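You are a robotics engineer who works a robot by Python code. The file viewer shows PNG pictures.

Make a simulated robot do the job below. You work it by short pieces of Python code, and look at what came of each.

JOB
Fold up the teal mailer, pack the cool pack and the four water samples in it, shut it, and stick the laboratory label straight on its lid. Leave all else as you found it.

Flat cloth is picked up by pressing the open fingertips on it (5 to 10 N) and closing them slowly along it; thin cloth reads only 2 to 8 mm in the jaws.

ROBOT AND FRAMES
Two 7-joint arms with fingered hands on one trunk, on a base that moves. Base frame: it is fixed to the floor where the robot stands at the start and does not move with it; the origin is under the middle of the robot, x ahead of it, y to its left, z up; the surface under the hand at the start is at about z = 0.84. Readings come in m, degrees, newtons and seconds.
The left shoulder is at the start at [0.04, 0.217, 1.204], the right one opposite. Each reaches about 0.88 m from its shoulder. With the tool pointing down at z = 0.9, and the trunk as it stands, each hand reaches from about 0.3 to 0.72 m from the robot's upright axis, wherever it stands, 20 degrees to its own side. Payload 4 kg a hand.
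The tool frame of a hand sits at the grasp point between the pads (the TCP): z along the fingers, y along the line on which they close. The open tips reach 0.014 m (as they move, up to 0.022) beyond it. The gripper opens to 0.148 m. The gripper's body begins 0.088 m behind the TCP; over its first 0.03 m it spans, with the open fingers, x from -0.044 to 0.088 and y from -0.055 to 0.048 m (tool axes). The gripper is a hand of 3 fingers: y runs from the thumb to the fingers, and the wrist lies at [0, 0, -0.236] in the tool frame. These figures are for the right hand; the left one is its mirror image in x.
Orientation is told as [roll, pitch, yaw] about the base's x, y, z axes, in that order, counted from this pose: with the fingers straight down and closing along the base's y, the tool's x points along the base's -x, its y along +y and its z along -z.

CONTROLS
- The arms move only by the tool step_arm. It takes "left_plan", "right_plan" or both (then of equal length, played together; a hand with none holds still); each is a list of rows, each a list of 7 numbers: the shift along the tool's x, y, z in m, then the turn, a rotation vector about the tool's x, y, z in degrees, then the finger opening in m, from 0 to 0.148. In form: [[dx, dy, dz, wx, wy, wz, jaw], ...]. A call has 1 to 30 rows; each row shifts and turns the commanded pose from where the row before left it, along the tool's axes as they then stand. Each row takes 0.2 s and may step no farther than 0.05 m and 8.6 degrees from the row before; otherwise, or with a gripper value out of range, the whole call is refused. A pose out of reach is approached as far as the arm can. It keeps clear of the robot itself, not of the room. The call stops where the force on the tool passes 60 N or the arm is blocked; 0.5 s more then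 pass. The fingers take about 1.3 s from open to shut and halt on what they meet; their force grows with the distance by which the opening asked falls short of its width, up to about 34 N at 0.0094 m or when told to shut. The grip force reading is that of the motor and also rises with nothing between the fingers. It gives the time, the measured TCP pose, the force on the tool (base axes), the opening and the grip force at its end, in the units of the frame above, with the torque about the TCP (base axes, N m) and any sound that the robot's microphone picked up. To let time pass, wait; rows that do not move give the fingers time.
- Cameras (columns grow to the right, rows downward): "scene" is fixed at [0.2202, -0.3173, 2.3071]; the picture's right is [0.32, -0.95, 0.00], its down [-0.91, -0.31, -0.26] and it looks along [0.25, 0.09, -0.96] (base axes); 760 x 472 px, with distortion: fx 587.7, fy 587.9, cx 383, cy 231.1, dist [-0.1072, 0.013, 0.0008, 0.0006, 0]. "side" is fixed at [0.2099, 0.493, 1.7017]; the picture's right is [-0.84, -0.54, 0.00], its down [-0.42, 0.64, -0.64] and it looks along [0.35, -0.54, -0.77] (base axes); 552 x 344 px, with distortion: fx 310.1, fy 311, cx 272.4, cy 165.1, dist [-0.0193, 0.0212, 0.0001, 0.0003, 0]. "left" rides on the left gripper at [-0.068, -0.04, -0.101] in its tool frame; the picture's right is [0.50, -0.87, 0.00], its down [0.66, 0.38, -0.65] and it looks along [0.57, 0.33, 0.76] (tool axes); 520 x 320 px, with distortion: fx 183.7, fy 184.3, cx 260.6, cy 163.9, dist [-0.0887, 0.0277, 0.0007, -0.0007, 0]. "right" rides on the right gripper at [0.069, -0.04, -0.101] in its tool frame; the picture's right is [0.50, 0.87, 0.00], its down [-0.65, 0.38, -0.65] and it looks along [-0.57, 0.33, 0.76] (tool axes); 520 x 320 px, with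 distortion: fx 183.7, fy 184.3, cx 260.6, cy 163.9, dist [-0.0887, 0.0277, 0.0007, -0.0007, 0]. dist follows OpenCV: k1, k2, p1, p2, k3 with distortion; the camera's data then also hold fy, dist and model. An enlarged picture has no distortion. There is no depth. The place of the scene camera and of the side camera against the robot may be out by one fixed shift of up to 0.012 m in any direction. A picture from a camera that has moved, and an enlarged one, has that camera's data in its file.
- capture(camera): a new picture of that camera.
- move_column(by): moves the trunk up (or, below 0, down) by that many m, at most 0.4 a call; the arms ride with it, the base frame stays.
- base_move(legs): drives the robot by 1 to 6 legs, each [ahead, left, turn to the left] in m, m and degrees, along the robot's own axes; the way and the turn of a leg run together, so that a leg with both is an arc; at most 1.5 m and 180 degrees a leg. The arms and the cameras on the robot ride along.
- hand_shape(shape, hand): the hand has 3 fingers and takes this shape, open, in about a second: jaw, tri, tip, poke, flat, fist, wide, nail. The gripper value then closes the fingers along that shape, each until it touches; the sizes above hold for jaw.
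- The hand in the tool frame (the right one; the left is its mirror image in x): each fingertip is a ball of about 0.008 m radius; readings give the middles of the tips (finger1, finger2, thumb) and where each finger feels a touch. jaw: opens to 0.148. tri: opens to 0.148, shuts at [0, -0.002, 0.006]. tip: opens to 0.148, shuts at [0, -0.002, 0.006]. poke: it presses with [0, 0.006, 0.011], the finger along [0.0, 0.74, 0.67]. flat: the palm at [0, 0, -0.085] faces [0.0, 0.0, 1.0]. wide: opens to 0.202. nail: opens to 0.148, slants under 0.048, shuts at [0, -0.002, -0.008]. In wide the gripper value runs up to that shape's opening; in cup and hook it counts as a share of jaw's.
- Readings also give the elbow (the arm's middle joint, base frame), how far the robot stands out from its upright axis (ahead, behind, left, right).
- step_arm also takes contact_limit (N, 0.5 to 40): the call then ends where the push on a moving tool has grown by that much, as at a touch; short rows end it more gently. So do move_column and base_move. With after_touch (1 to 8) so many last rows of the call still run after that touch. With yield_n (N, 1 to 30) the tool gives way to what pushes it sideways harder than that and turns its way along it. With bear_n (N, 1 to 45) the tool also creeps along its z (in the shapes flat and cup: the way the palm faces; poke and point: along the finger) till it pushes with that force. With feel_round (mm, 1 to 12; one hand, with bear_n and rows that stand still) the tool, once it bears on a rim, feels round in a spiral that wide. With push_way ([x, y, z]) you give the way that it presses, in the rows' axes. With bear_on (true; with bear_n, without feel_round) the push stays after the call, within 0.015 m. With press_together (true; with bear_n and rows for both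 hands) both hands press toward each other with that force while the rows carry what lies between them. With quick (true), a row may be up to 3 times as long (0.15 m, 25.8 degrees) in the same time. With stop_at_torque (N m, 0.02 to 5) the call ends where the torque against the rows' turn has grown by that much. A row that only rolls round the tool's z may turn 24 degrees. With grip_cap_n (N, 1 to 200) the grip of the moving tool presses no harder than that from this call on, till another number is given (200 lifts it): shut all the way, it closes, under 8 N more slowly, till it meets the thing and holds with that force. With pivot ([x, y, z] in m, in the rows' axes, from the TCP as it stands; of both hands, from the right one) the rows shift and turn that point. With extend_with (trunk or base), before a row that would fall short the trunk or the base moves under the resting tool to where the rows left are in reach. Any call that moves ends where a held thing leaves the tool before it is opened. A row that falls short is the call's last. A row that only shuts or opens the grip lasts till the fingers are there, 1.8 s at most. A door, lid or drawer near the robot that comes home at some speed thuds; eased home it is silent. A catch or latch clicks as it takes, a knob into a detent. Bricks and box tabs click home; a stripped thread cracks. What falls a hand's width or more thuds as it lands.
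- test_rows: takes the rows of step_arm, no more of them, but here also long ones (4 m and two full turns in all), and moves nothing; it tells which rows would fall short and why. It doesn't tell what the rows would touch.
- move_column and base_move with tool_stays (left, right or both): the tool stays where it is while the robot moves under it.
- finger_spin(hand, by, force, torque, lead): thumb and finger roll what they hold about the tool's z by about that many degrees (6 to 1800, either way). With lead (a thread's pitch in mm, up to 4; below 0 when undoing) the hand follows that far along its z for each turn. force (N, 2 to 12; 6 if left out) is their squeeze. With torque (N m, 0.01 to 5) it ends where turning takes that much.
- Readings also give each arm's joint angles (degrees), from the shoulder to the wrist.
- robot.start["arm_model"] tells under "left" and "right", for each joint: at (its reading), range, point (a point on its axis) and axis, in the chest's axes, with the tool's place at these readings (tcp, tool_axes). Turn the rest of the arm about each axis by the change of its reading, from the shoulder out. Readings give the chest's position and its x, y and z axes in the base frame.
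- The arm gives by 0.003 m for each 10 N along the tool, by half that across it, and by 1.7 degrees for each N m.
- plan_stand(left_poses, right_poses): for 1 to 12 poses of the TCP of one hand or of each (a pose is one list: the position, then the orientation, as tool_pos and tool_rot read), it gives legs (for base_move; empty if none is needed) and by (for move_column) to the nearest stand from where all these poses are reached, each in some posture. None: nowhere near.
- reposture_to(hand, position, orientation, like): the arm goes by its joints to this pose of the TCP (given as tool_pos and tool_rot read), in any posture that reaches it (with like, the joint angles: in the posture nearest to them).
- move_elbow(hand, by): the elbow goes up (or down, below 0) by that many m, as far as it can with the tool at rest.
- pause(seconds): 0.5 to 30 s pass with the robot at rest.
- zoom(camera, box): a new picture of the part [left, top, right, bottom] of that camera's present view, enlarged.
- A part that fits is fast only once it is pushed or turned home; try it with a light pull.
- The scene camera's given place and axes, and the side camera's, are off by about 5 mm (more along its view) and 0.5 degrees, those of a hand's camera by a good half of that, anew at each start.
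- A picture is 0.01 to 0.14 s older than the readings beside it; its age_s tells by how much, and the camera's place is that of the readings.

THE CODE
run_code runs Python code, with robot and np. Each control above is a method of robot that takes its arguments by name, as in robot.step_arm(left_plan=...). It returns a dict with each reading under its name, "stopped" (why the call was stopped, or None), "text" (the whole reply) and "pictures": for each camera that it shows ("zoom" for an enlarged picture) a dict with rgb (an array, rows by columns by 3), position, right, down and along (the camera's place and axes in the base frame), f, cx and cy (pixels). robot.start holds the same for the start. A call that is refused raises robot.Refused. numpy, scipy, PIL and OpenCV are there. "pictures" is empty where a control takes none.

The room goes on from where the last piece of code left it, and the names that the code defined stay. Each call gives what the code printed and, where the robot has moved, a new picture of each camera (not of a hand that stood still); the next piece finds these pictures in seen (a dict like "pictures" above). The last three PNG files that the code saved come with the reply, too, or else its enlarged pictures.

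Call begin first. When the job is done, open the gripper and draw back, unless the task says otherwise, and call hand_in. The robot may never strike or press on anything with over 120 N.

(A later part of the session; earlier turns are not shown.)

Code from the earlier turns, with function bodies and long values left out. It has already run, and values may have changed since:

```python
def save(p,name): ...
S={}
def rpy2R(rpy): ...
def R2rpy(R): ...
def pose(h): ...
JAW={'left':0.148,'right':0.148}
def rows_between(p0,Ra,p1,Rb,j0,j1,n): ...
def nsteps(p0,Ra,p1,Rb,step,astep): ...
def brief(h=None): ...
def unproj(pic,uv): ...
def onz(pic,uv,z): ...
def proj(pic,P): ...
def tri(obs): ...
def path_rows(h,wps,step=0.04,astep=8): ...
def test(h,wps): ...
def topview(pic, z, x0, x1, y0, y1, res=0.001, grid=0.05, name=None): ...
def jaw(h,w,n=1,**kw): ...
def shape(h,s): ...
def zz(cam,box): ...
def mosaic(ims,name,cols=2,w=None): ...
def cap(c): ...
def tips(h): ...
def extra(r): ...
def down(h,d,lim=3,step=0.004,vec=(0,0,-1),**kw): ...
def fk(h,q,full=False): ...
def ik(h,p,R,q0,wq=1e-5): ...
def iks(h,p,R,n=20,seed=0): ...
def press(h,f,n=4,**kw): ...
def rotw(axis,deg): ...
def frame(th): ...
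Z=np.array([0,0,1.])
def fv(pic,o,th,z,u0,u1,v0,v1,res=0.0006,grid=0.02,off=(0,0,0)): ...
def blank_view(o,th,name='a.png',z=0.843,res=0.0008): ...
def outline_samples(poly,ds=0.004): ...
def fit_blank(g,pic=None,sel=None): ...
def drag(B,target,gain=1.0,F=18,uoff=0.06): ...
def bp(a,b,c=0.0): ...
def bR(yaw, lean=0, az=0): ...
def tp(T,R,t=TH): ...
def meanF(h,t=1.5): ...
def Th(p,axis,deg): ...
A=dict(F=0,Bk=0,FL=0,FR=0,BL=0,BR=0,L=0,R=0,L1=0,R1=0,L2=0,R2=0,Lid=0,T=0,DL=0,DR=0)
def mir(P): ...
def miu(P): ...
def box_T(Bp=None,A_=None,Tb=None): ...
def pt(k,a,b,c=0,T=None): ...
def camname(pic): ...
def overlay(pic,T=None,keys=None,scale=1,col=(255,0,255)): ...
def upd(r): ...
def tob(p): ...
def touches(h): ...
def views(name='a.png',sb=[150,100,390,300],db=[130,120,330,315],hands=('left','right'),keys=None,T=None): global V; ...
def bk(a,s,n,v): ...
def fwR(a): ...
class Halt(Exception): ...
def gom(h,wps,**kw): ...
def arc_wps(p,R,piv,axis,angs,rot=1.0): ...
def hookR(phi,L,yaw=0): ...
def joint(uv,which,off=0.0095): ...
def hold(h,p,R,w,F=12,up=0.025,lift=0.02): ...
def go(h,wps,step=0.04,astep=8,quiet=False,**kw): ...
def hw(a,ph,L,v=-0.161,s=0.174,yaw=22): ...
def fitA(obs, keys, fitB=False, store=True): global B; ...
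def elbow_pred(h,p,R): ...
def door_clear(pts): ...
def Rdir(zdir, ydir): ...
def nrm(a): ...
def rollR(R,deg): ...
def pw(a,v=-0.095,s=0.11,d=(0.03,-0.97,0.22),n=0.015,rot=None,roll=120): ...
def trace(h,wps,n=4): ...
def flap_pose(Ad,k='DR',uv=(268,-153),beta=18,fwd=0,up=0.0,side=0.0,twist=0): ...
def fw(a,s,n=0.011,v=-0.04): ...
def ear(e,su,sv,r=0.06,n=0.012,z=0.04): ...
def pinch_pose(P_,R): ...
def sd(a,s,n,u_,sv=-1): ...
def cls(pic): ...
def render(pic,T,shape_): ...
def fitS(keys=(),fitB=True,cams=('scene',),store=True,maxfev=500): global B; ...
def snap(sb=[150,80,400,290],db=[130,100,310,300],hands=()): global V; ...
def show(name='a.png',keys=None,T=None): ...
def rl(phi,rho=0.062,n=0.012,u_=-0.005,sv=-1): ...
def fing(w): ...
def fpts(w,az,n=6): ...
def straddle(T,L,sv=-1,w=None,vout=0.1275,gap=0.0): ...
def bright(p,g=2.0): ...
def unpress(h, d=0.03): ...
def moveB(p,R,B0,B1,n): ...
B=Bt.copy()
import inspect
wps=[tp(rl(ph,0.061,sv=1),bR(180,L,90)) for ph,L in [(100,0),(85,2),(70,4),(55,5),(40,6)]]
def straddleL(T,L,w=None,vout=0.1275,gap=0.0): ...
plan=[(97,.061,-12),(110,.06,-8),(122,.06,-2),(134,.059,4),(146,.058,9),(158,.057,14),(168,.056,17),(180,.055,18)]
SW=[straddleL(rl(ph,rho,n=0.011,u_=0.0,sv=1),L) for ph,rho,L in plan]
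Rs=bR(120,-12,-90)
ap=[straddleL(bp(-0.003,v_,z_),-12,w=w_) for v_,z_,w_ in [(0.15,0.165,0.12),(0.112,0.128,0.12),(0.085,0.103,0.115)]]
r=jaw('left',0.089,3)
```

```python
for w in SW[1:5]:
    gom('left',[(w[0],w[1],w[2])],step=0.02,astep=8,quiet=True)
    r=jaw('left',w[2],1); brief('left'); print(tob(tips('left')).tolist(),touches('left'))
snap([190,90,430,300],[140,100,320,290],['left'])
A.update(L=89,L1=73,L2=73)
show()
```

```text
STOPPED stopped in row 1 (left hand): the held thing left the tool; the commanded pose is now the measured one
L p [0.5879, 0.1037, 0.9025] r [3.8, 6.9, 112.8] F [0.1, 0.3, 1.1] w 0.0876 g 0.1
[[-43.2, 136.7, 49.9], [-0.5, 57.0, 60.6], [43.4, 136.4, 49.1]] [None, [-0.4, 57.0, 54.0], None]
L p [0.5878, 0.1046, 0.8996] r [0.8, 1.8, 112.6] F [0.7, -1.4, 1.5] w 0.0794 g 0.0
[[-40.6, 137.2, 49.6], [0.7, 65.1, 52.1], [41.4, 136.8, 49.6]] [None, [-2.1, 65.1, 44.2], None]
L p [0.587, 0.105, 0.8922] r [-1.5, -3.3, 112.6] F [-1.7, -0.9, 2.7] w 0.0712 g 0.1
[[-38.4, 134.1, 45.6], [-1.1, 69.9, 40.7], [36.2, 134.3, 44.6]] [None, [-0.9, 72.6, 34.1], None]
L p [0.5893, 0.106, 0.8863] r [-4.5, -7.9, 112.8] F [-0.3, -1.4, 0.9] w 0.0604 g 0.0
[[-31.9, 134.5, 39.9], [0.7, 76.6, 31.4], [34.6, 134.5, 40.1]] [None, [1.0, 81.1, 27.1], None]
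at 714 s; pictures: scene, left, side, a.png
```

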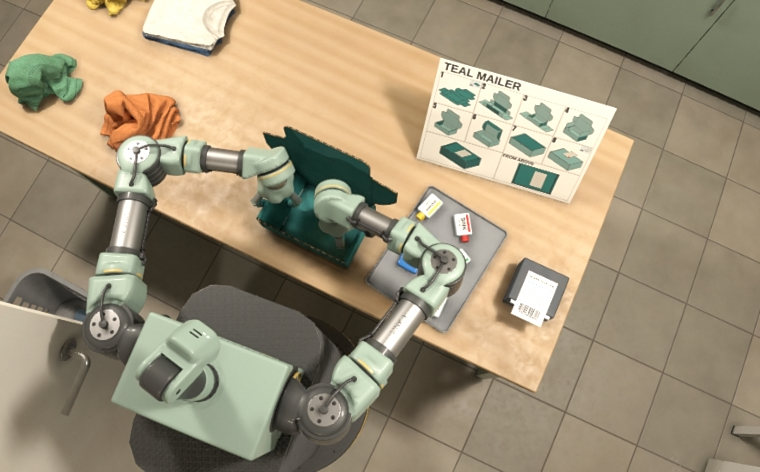

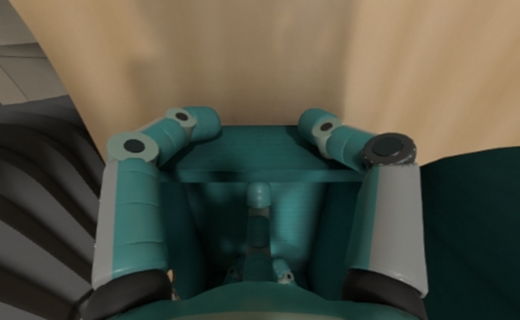

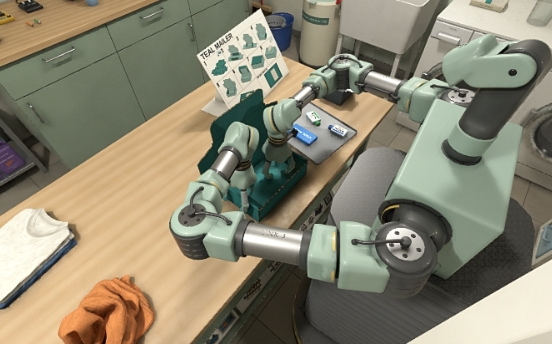

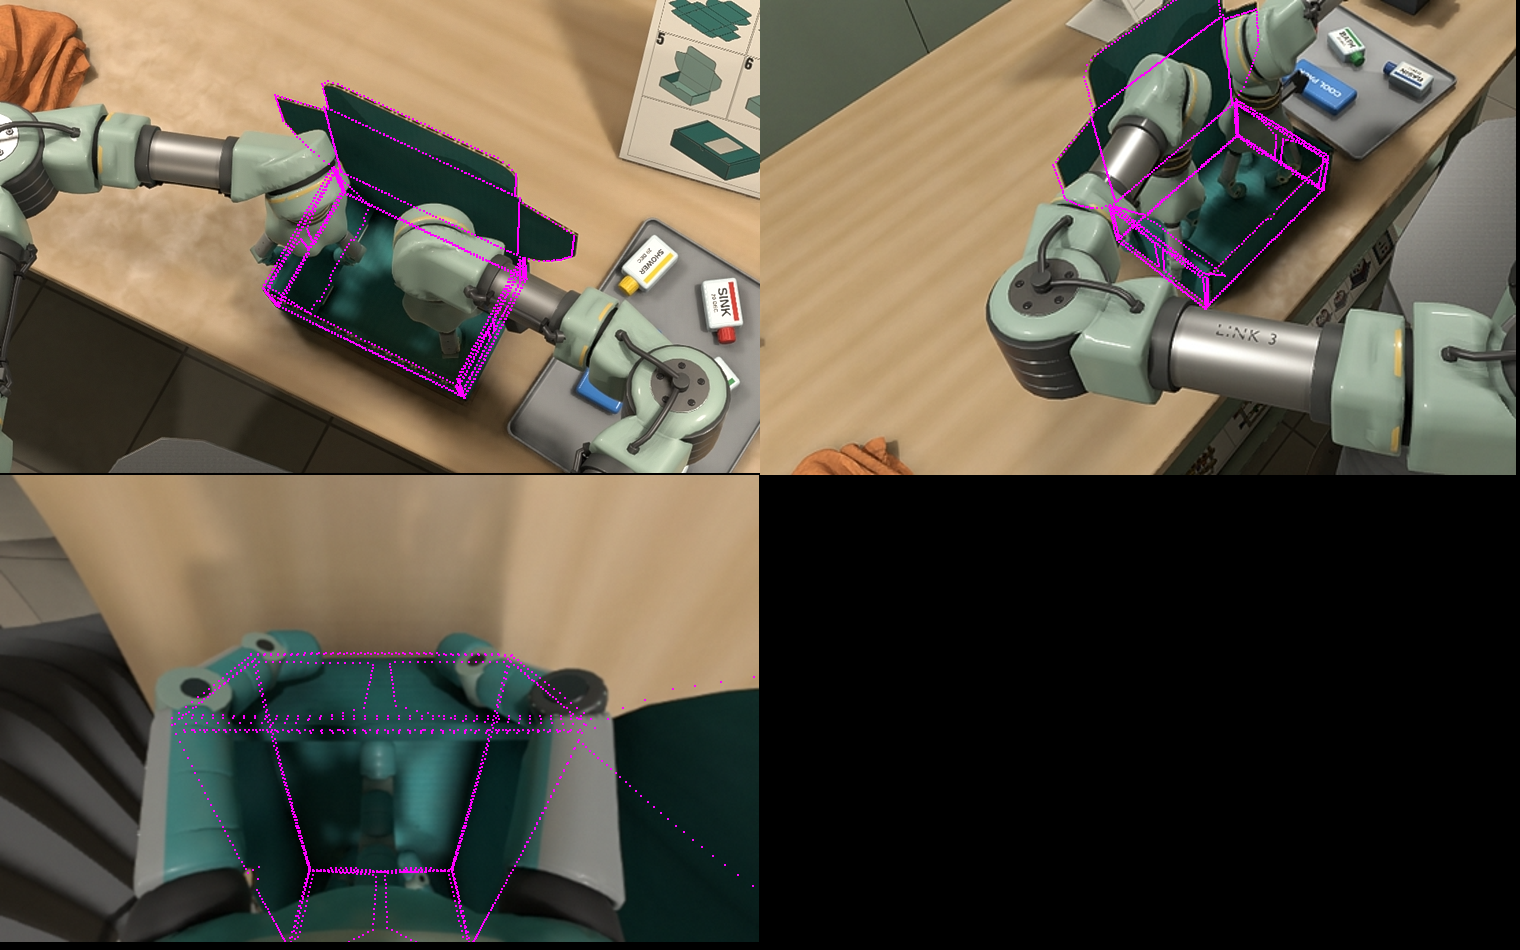

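```python
r=press('right',42,n=6,bear_on=True)
for w in SW[5:7]:
    r=go('left',[(w[0],w[1],w[2])],step=0.02,astep=8,quiet=True)
    r=jaw('left',w[2],1); brief('left'); print(tob(tips('left')).tolist(),touches('left'))
snap([190,90,430,300],[140,100,320,290],['left'])
A.update(L=90,L1=84,L2=84)
show()
```

```text
R p [0.5668, -0.073, 0.8562] r [-0.8, -1.5, 52.5] F [0.3, -7.3, 42.0] w 0.0503 g 0.7
left_touch: [-, [0.0287, 0.017, 0.0117], -] | right_touch: [[0.0187, 0.0112, 0.0108], [-0.0191, 0.0172, 0.0115], [0.0043, -0.0302, 0.0124]] | right joints allow a turn about the tool's z of: [210.0, -150.0]
L p [0.589, 0.1093, 0.8813] r [-7.3, -12.1, 113.4] F [-1.1, -2.5, 0.9] w 0.0495 g 0.0
[[-26.7, 135.5, 36.4], [1.1, 86.3, 23.5], [28.8, 135.9, 36.6]] [None, [1.3, 92.2, 21.2], None]
L p [0.5881, 0.1113, 0.8802] r [-8.8, -14.2, 113.6] F [-1.8, -7.9, 5.6] w 0.0425 g 5.5
[[-19.4, 131.3, 36.5], [0.4, 89.4, 23.0], [21.3, 133.1, 36.3]] [None, [-1.9, 93.7, 18.1], None]
at 719 s; pictures: scene, left, side, a.png
```

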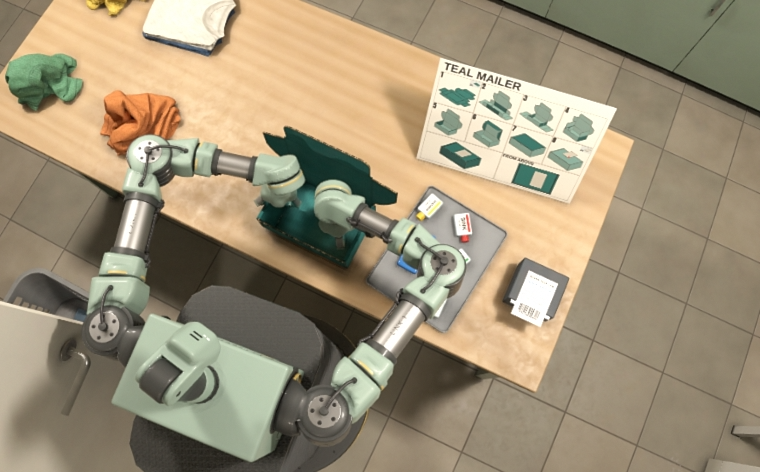

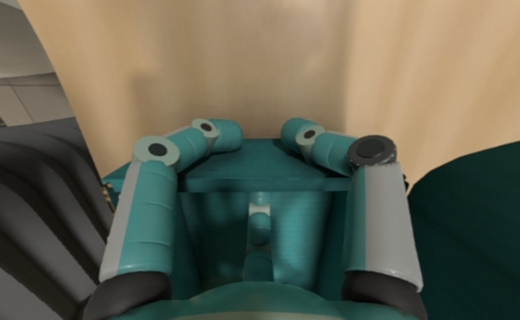

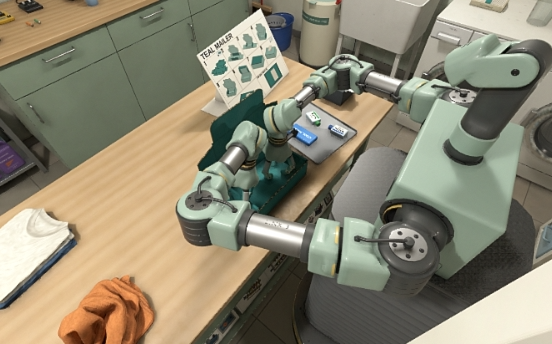

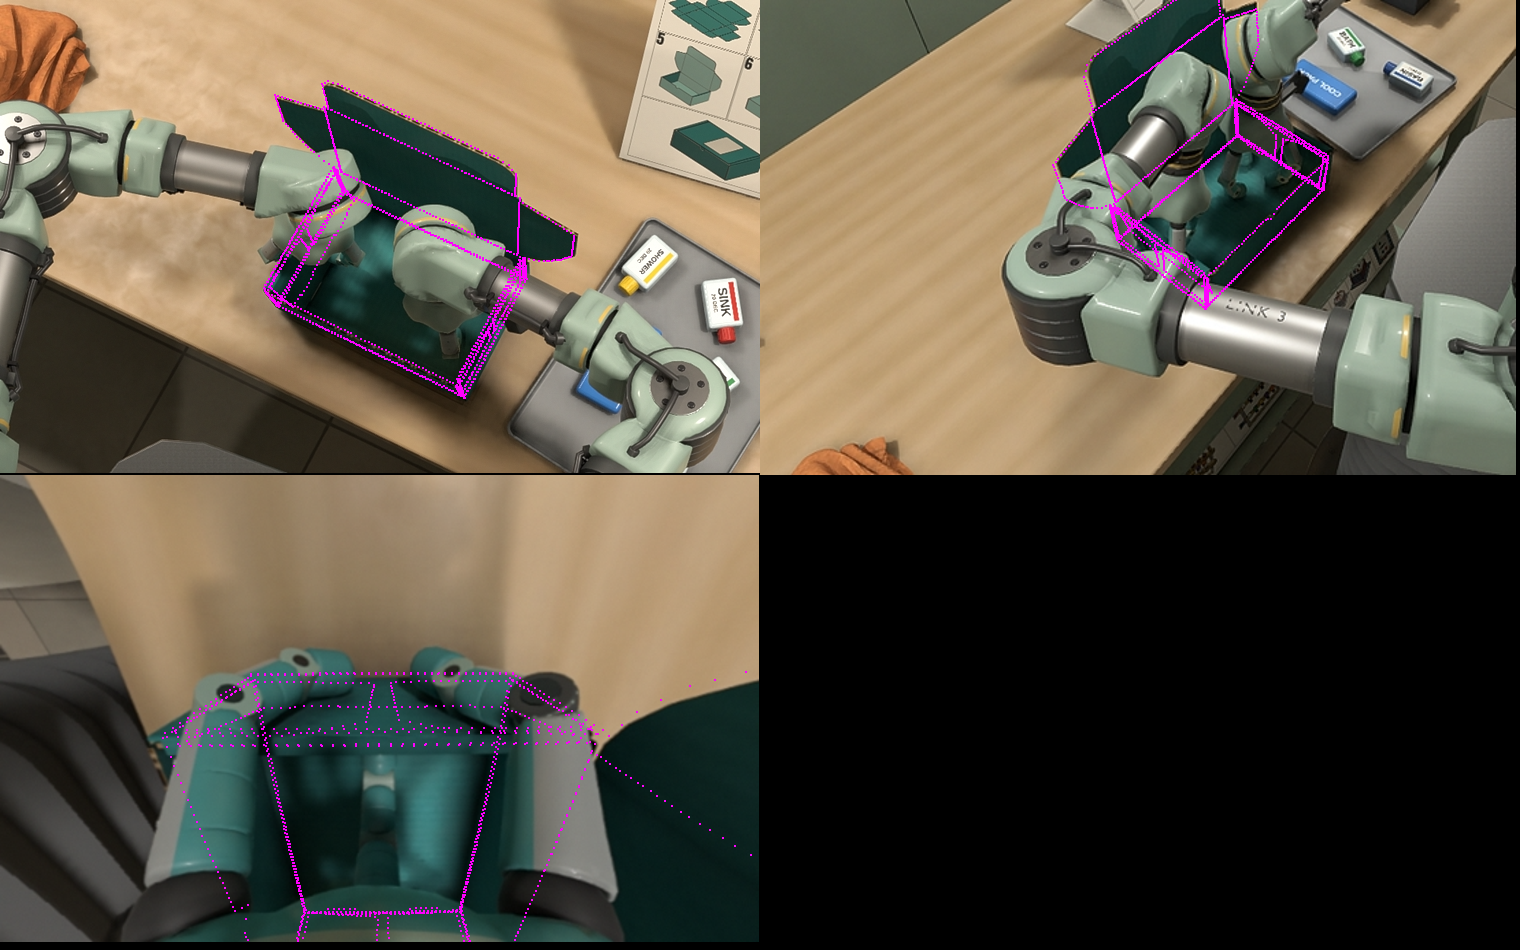

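```python
for capn in (10,16,22):
    r=upd(robot.step_arm(left_plan=[[0,0,0,0,0,0,0.012]]*4,grip_cap_n=capn)); JAW['left']=0.012
    print(capn,r['stopped'],S.get('heard') if 'heard' in r else ''); brief(); print(tob(tips('left')).tolist(),touches('left'))
    if np.linalg.norm(S['left_contact_force'])>15: break
snap([190,90,430,300],[140,100,320,290],['left'])
show()
```

```text
10 None 
L p [0.5881, 0.1114, 0.8802] r [-8.8, -14.1, 113.6] F [-0.5, -7.8, 5.2] w 0.0425 g 5.2
R p [0.5668, -0.073, 0.8561] r [-0.7, -1.7, 52.6] F [1.2, -5.2, 41.0] w 0.0507 g 1.7
[[-19.4, 131.5, 36.2], [0.4, 89.5, 23.0], [21.3, 133.2, 36.3]] [None, [-2.4, 93.8, 18.0], None]
16 None 
L p [0.5881, 0.1114, 0.8802] r [-8.8, -14.1, 113.6] F [-1.0, -6.9, 4.8] w 0.0425 g 4.8
R p [0.5668, -0.073, 0.8561] r [-0.7, -1.7, 52.6] F [-0.3, -6.2, 40.8] w 0.0507 g 2.0
[[-19.4, 131.5, 36.2], [0.4, 89.5, 23.0], [21.3, 133.2, 36.3]] [None, [-1.0, 94.0, 17.9], None]
22 None 
L p [0.5881, 0.1114, 0.8802] r [-8.8, -14.1, 113.6] F [-1.0, -5.9, 5.0] w 0.0425 g 5.5
R p [0.5668, -0.073, 0.8561] r [-0.7, -1.7, 52.6] F [-0.3, -5.4, 41.5] w 0.0507 g 2.1
[[-19.4, 131.5, 36.2], [0.4, 89.5, 23.0], [21.3, 133.2, 36.3]] [None, [-1.6, 94.3, 18.2], None]
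at 729 s; pictures: scene, side, a.png
```

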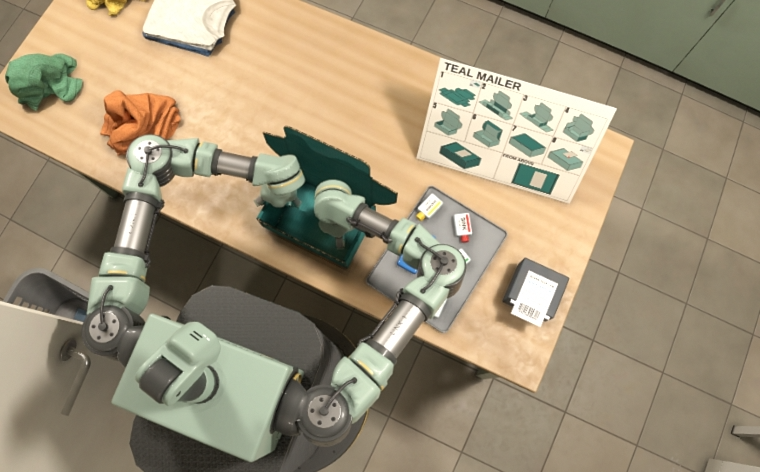

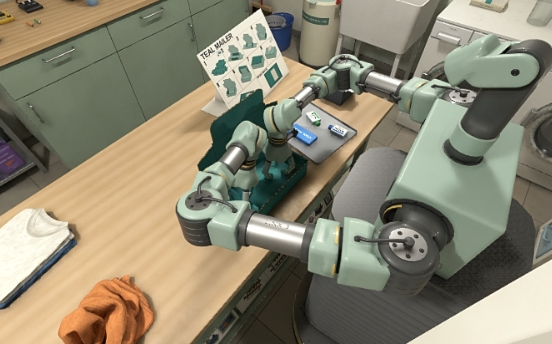

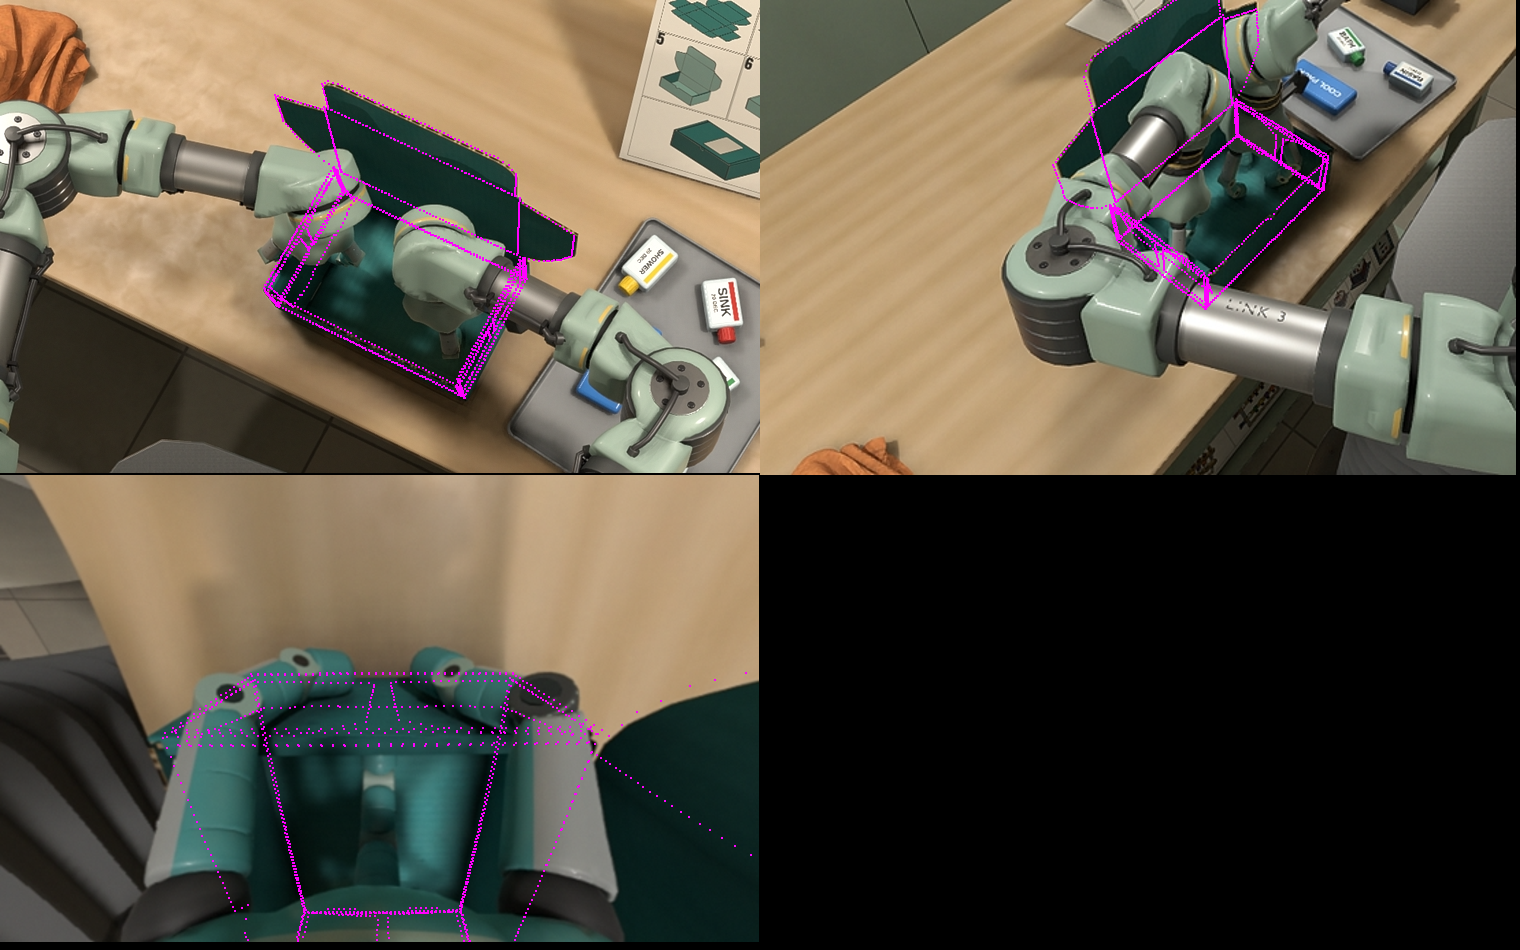

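```python
uu,vv_=frame(B[2])
for i in range(3):
    p,R=pose('left')
    r=go('left',[(p-vv_*0.002,R,0.012,3)],quiet=True,grip_cap_n=24)
    print(r['stopped'],r.get('heard')); brief(); print(tob(tips('left')).tolist(),touches('left'))
    if S['left_gripper_force']>10: break
```

```text
None None
L p [0.5882, 0.1107, 0.8783] r [-8.8, -14.2, 113.6] F [-0.8, -5.8, 4.3] w 0.0421 g 5.0
R p [0.5668, -0.073, 0.8561] r [-0.7, -1.7, 52.6] F [-0.3, -6.2, 41.4] w 0.0507 g 1.9
[[-19.2, 130.8, 34.3], [0.4, 89.8, 21.3], [21.5, 132.5, 34.4]] [None, [-1.2, 93.9, 16.4], None]
None None
L p [0.5875, 0.1093, 0.877] r [-8.8, -14.3, 113.6] F [0.2, -5.8, 3.7] w 0.0417 g 4.8
R p [0.5668, -0.073, 0.8561] r [-0.7, -1.7, 52.5] F [-1.0, -6.1, 41.7] w 0.0507 g 2.2
[[-19.7, 129.3, 33.1], [-0.2, 90.2, 20.5], [21.0, 131.0, 33.1]] [None, [-2.1, 93.9, 15.4], None]
None None
L p [0.5876, 0.1091, 0.8768] r [-8.9, -14.4, 113.8] F [-0.6, -2.9, 4.4] w 0.0417 g 5.1
R p [0.5668, -0.0729, 0.8561] r [-0.7, -1.7, 52.5] F [-0.5, -6.6, 41.3] w 0.0507 g 2.4
[[-20.2, 128.5, 33.9], [0.0, 90.1, 20.2], [21.0, 130.9, 32.9]] [[-18.7, 121.4, 32.9], [-1.4, 94.2, 15.5], [33.2, 121.6, 57.4]]
at 733 s; pictures: scene, left, side
```

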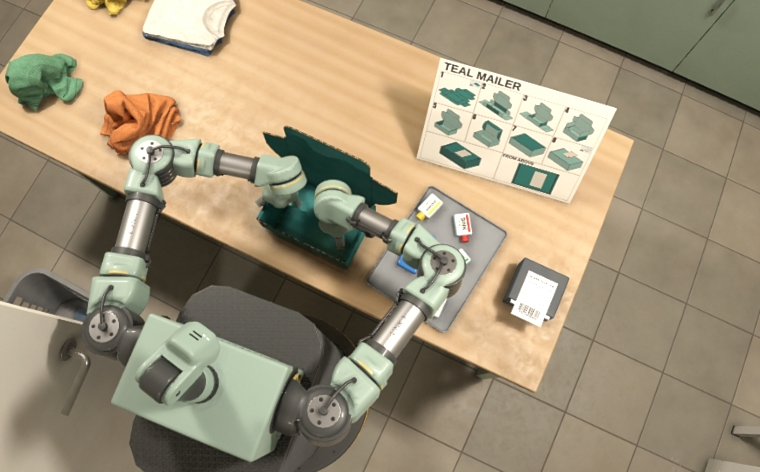

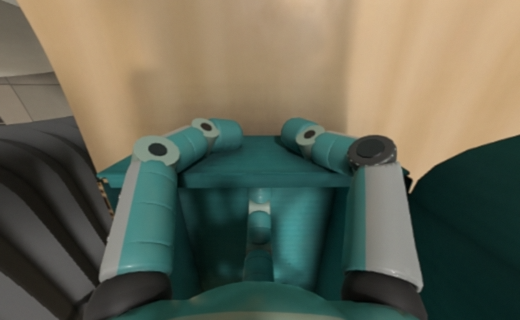

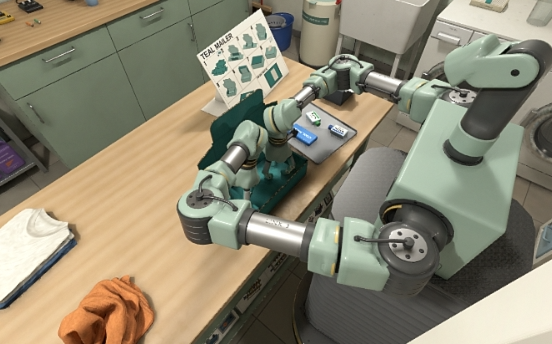

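```python
r=jaw('left',0.0,2,grip_cap_n=26); print(r['stopped'],r.get('heard')); brief(); print(tob(tips('left')).tolist(),touches('left'))
if S['left_gripper_force']<8:
    r=jaw('left',0.046,1); brief('left'); print(tob(tips('left')).tolist(),touches('left'))
    r=jaw('left',0.0,2,grip_cap_n=26); print(r['stopped'],r.get('heard')); brief(); print(tob(tips('left')).tolist(),touches('left'))
```

```text
None None
L p [0.5876, 0.109, 0.8768] r [-8.9, -14.4, 113.8] F [-1.4, -3.0, 4.1] w 0.0417 g 4.8
R p [0.5668, -0.0729, 0.8561] r [-0.7, -1.7, 52.5] F [0.0, -6.1, 41.1] w 0.0507 g 2.8
[[-20.2, 128.4, 33.9], [0.2, 90.8, 20.4], [21.0, 130.8, 32.9]] [[-19.8, 121.7, 32.6], [-1.8, 94.7, 15.2], [32.7, 123.1, 57.6]]
L p [0.5878, 0.1086, 0.8789] r [-8.8, -14.1, 113.9] F [0.3, -1.6, 1.3] w 0.0468 g 0.0
[[-27.1, 134.0, 34.4], [-0.8, 88.2, 21.1], [27.0, 133.7, 34.5]] [None, [-0.2, 94.0, 21.2], None]
None None
L p [0.5893, 0.1107, 0.8785] r [-8.7, -14.0, 114.1] F [1.9, 4.5, 3.0] w 0.021 g 0.0
R p [0.5667, -0.0728, 0.8561] r [-0.8, -1.5, 52.3] F [-1.7, -9.3, 42.5] w 0.0508 g 2.3
[[-10.2, 128.4, 31.1], [0.5, 89.6, 20.1], [15.9, 130.7, 31.0]] [[-10.5, 122.6, 31.0], [1.2, 95.9, 19.7], [27.0, 122.1, 55.4]]
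at 737 s; pictures: scene, left, side
```

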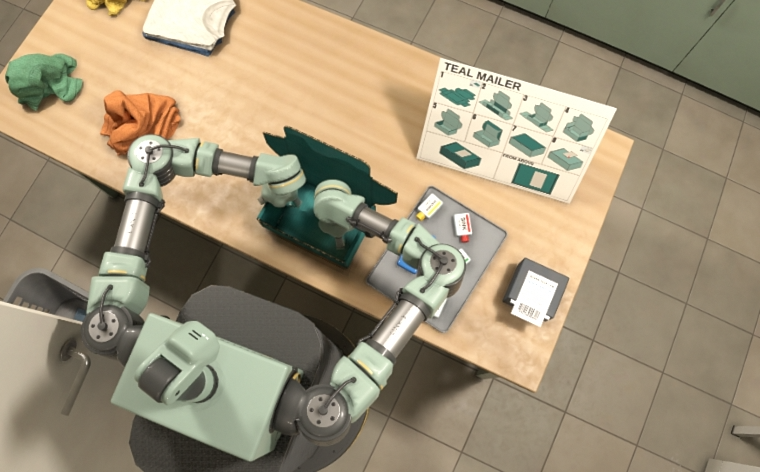

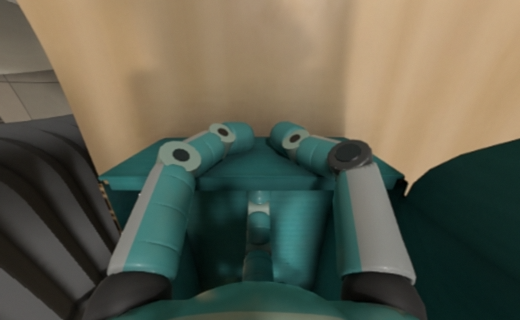

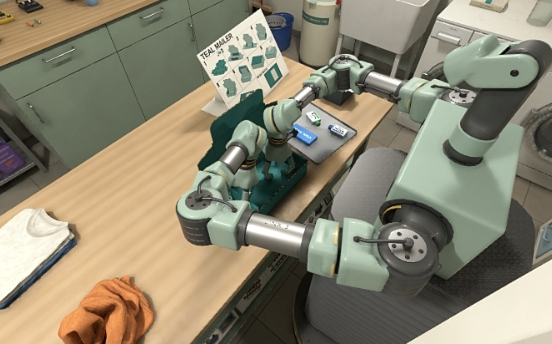

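```python
r=jaw('left',0.0,5,grip_cap_n=26); print(r['stopped'],r.get('heard')); brief(); print(tob(tips('left')).tolist(),touches('left'))
```

```text
None None
L p [0.5889, 0.1108, 0.8784] r [-8.6, -13.9, 114.2] F [1.9, 6.3, 2.8] w 0.0126 g 4.9
R p [0.5667, -0.0728, 0.8561] r [-0.9, -1.5, 52.3] F [-1.5, -8.0, 41.9] w 0.0505 g 1.7
[[-4.0, 124.5, 29.9], [0.3, 89.1, 20.7], [10.0, 126.9, 30.8]] [[-3.6, 121.1, 30.8], [0.1, 94.4, 18.1], [20.9, 120.5, 51.7]]
at 738 s; pictures: scene, left, side
```

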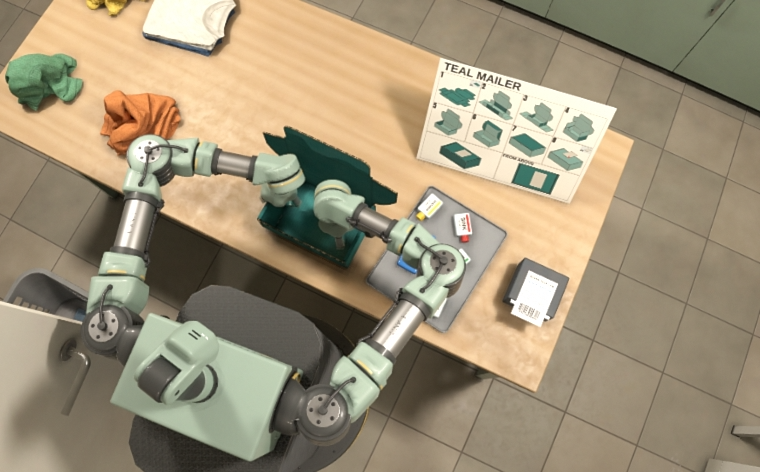

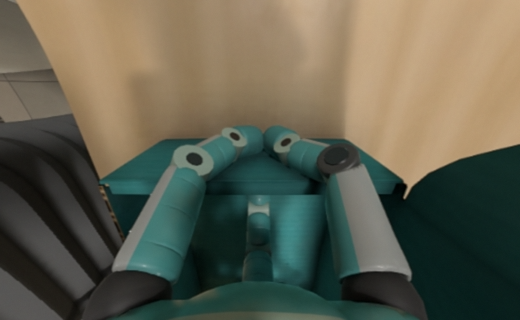

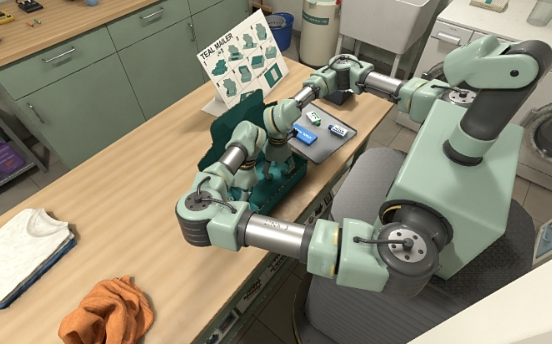

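```python
r=jaw('left',0.046,2,grip_cap_n=200); brief('left'); print(tob(tips('left')).tolist(),touches('left'))
p0,R0=pose('left'); uu,vv_=frame(B[2])
for d in (0.006,0.012,0.017,0.022):
    r=go('left',[(p0+vv_*d+Z*(0.001),R0,0.046,2)],quiet=True)
    print(d,r['stopped'],r.get('heard')); brief(); print(tob(tips('left')).tolist(),touches('left'))
    if r['stopped'] or np.linalg.norm(S['left_contact_force'])>30: break
```

```text
L p [0.5885, 0.1099, 0.8793] r [-8.3, -13.7, 114.2] F [-0.6, -1.8, 0.9] w 0.0467 g 0.1
[[-27.3, 135.1, 35.3], [1.0, 89.2, 21.6], [25.7, 135.8, 35.2]] [None, [-0.5, 95.8, 19.6], None]
STOPPED: stopped in row 14 (right hand): the force on the tool passed its limit at 69 N (the readings are from after the stop); the commanded pose is now the measured one
0.006 stopped in row 14 (right hand): the force on the tool passed its limit at 69 N (the readings are from after the stop); the commanded pose is now the measured one None
L p [0.6159, 0.1149, 0.8872] r [-2.9, -3.4, 44.3] F [0.8, -3.3, 5.5] w 0.0441 g 5.6
R p [0.5519, -0.0679, 0.8565] r [0.7, -0.3, 50.8] F [-5.2, 1.9, 7.4] w 0.0477 g 1.0
[[5.6, 122.0, 42.2], [66.4, 115.6, 31.3], [32.0, 147.0, 45.0]] [None, [62.6, 114.8, 32.2], [47.9, 163.8, 75.9]]
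at 744 s; hardest force stop 69 N; pictures: scene, right, left, side
```

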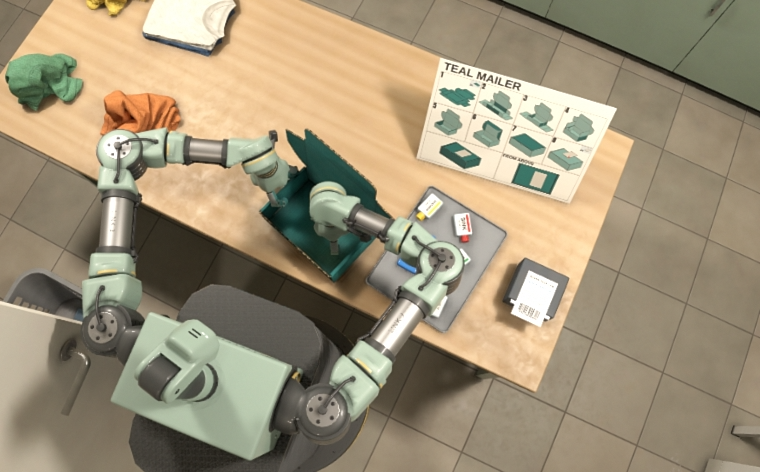

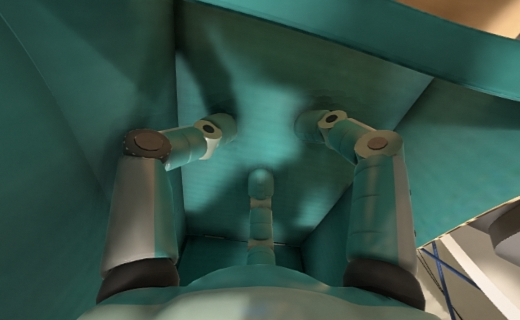

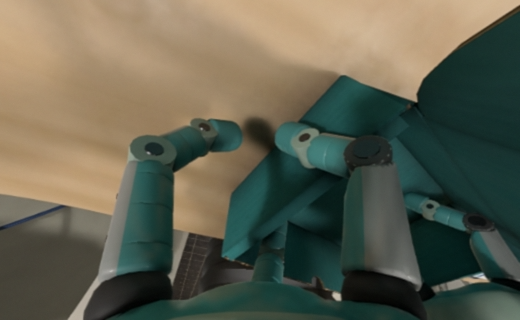

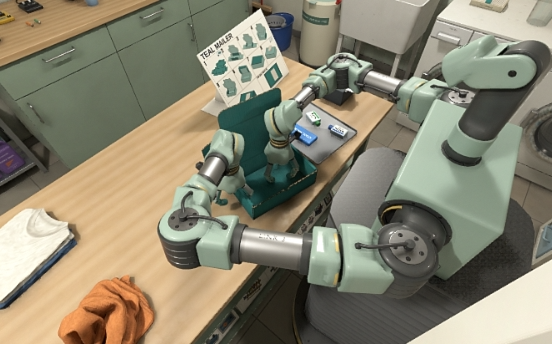

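```python
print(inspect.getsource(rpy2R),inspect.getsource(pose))
R0=np.diag([-1.,1.,-1.])
for h in ['left','right']:
    p,R=pose(h); print(p,R.round(2)); print(tips(h), S[h+'_fingertips'])
snap([190,90,430,300],[140,100,320,290],['left','right'])
mosaic([bright(V['scene'],1.5),bright(V['side'],1.5).resize((756,471)),bright(V['left'],1.8).resize((760,468)),bright(V['right'],1.8).resize((760,468))],'a.png')
```

```text
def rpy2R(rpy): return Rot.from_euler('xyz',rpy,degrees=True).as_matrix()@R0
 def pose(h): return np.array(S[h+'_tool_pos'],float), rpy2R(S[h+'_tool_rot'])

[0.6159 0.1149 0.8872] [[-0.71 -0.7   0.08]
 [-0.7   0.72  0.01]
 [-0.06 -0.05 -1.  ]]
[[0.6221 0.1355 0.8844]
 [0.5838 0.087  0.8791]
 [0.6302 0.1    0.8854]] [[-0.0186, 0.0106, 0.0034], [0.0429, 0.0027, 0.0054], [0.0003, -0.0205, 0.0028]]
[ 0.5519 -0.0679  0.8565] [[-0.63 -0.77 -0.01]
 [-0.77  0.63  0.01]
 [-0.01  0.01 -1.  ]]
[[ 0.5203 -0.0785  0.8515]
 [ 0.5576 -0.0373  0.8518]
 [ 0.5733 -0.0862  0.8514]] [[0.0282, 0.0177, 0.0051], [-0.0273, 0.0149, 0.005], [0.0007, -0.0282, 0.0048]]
at 744 s; pictures: a.png
```

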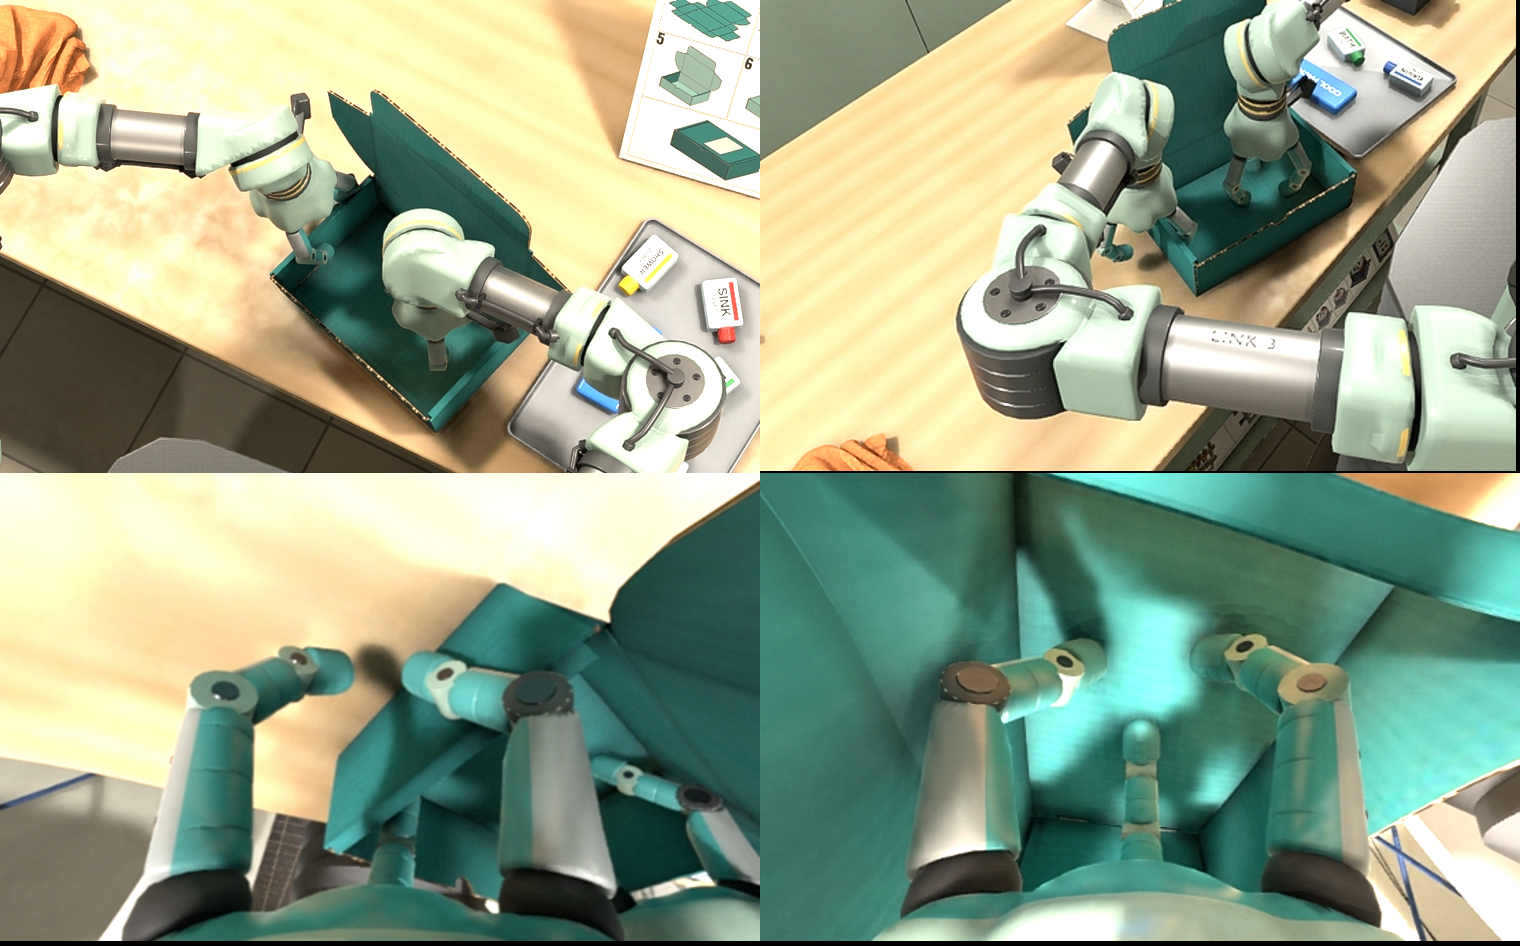

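```python
B=np.array([0.565,-0.015,-27.0]); A.update(L=90,L1=90,L2=85)
fitS(['Lid']); fitS(['Lid'])
for h in ['left','right']: print(h,tob(pose(h)[0]),tob(tips(h)).tolist(),touches(h))
show()
z1=zz('right',[160,190,360,300]); save({'rgb':np.asarray(bright(z1,2.5))},'b.png')
```

```text
B [ 5.59100e-01 -2.20000e-02 -2.31009e+01] {'Lid': -1.7}
B [ 5.60000e-01 -2.14000e-02 -2.32101e+01] {'Lid': -1.4}
left [ -2.4 147.3  44.2] [[-4.8, 168.7, 41.4], [-20.9, 109.0, 36.1], [16.6, 139.2, 42.4]] [None, [-20.9, 112.8, 36.9], [35.9, 122.8, 71.6]]
right [ 10.8 -45.9  13.5] [[-14.0, -68.1, 8.5], [4.0, -15.6, 8.8], [37.7, -54.3, 8.4]] [[-10.1, -69.8, -0.6], [7.8, -16.2, -0.2], [38.4, -56.0, -1.2]]
at 744 s; pictures: a.png, b.png
```

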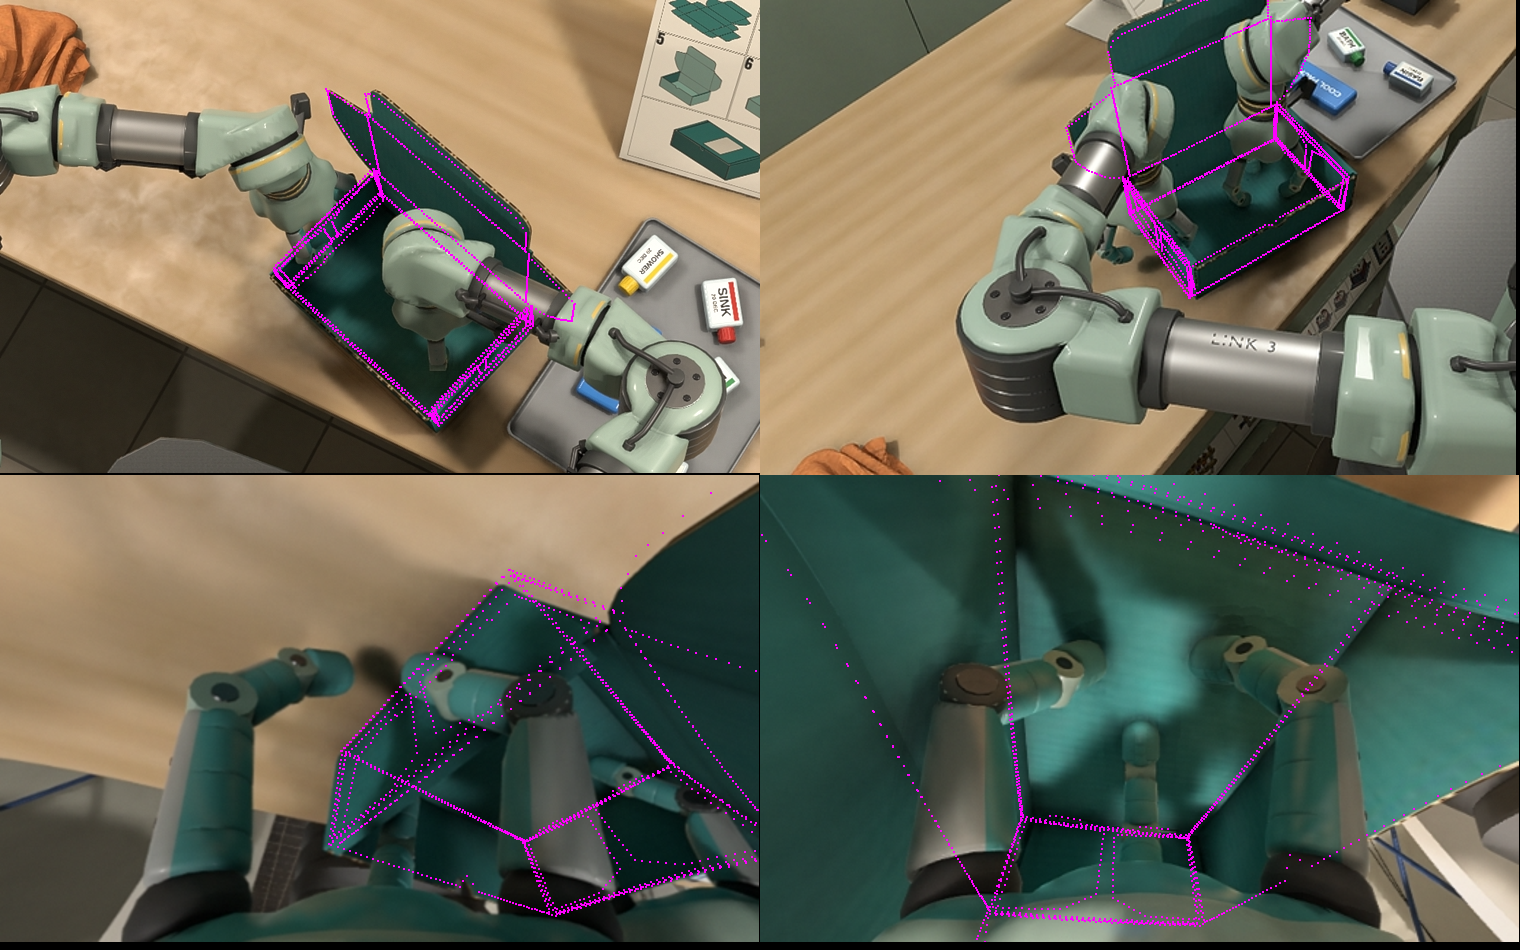

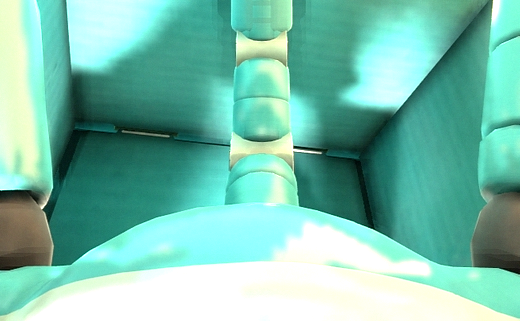

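```python
r=jaw('left',0.085,3); brief('left'); print(tob(tips('left')).tolist(),touches('left'))
pa,Ra=pose('left')
gom('left',[(pa+Z*0.07,Ra)],step=0.01,contact_limit=6); print(touches('left'))
snap([190,90,430,300],[140,100,320,290],['left','right'])
fitS(['Lid'])
show()
z1=zz('right',[160,190,360,300]); save({'rgb':np.asarray(bright(z1,2.0))},'b.png')
```

```text
L p [0.6182, 0.1149, 0.8857] r [-2.1, -4.0, 40.8] F [4.7, 0.3, 1.1] w 0.0702 g 3.1
[[-2.2, 184.7, 39.7], [-35.1, 108.2, 33.7], [34.9, 131.7, 38.8]] [None, [-34.8, 111.5, 32.5], [45.9, 115.1, 70.9]]
STOPPED: stopped in row 6 (left hand): the held thing left the tool; the commanded pose is now the measured one
L p [0.616, 0.1134, 0.9356] r [-1.5, -4.8, 38.1] F [-0.3, -0.6, 1.0] w 0.0845 g 0.1
[None, [-46.3, 125.2, 73.5], None]
Traceback (most recent call last):
  File "code111", line 4, in <module>
    gom('left',[(pa+Z*0.07,Ra)],step=0.01,contact_limit=6); print(touches('left'))
    ~~~^^^^^^^^^^^^^^^^^^^^^^^^^^^^^^^^^^^^^^^^^^^^^^^^^^^
  File "code33", line 6, in gom
    print(touches(h)); raise Halt(r['stopped'])
                       ^^^^^^^^^^^^^^^^^^^^^^^^
Halt: stopped in row 6 (left hand): the held thing left the tool; the commanded pose is now the measured one
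at 748 s; pictures: scene, left, side
```

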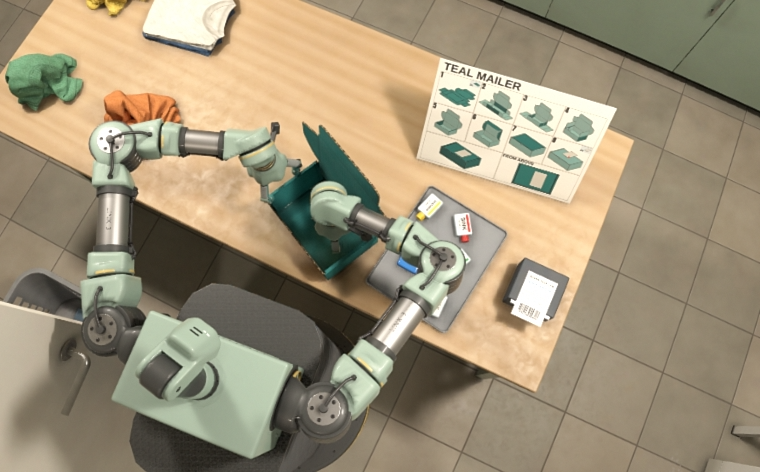

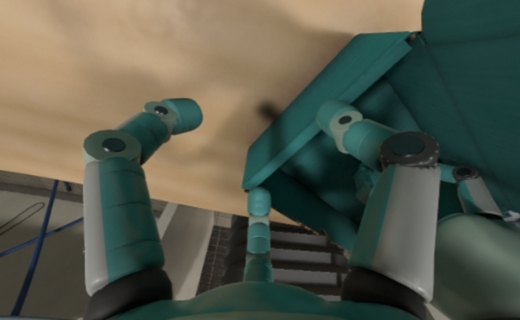

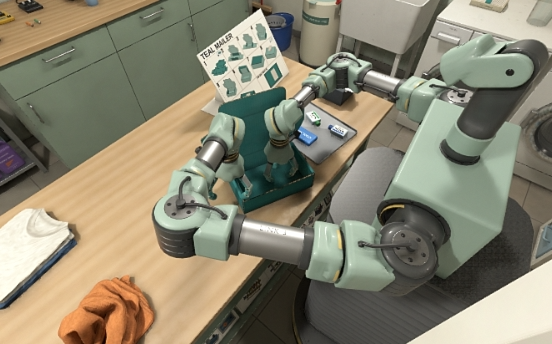

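```python
pa,Ra=pose('left')
gom('left',[(pa+Z*0.03,Ra)],step=0.015); print(touches('left'))
snap([190,90,430,300],[140,100,320,290],['left','right'])
B=np.array([0.555,-0.025,-32.0])
fitS(['Lid']);fitS(['Lid'])
show()
z1=zz('right',[160,190,360,300]); save({'rgb':np.asarray(bright(z1,2.0))},'b.png')
brief()
```

```text
L p [0.6158, 0.1134, 0.9656] r [-1.5, -4.8, 38.1] F [-1.4, -0.4, -0.3] w 0.0844 g 0.0
[]
B [ 5.69900e-01 -2.71000e-02 -3.26929e+01] {'Lid': -1.7}
B [ 5.69900e-01 -2.71000e-02 -3.26929e+01] {'Lid': -1.7}
L p [0.6158, 0.1134, 0.9656] r [-1.5, -4.8, 38.1] F [-1.4, -0.4, -0.3] w 0.0844 g 0.0
R p [0.5549, -0.069, 0.8583] r [0.2, -0.6, 51.5] F [-0.1, 2.1, 2.0] w 0.0486 g 0.4
at 750 s; pictures: scene, left, side, a.png, b.png
```

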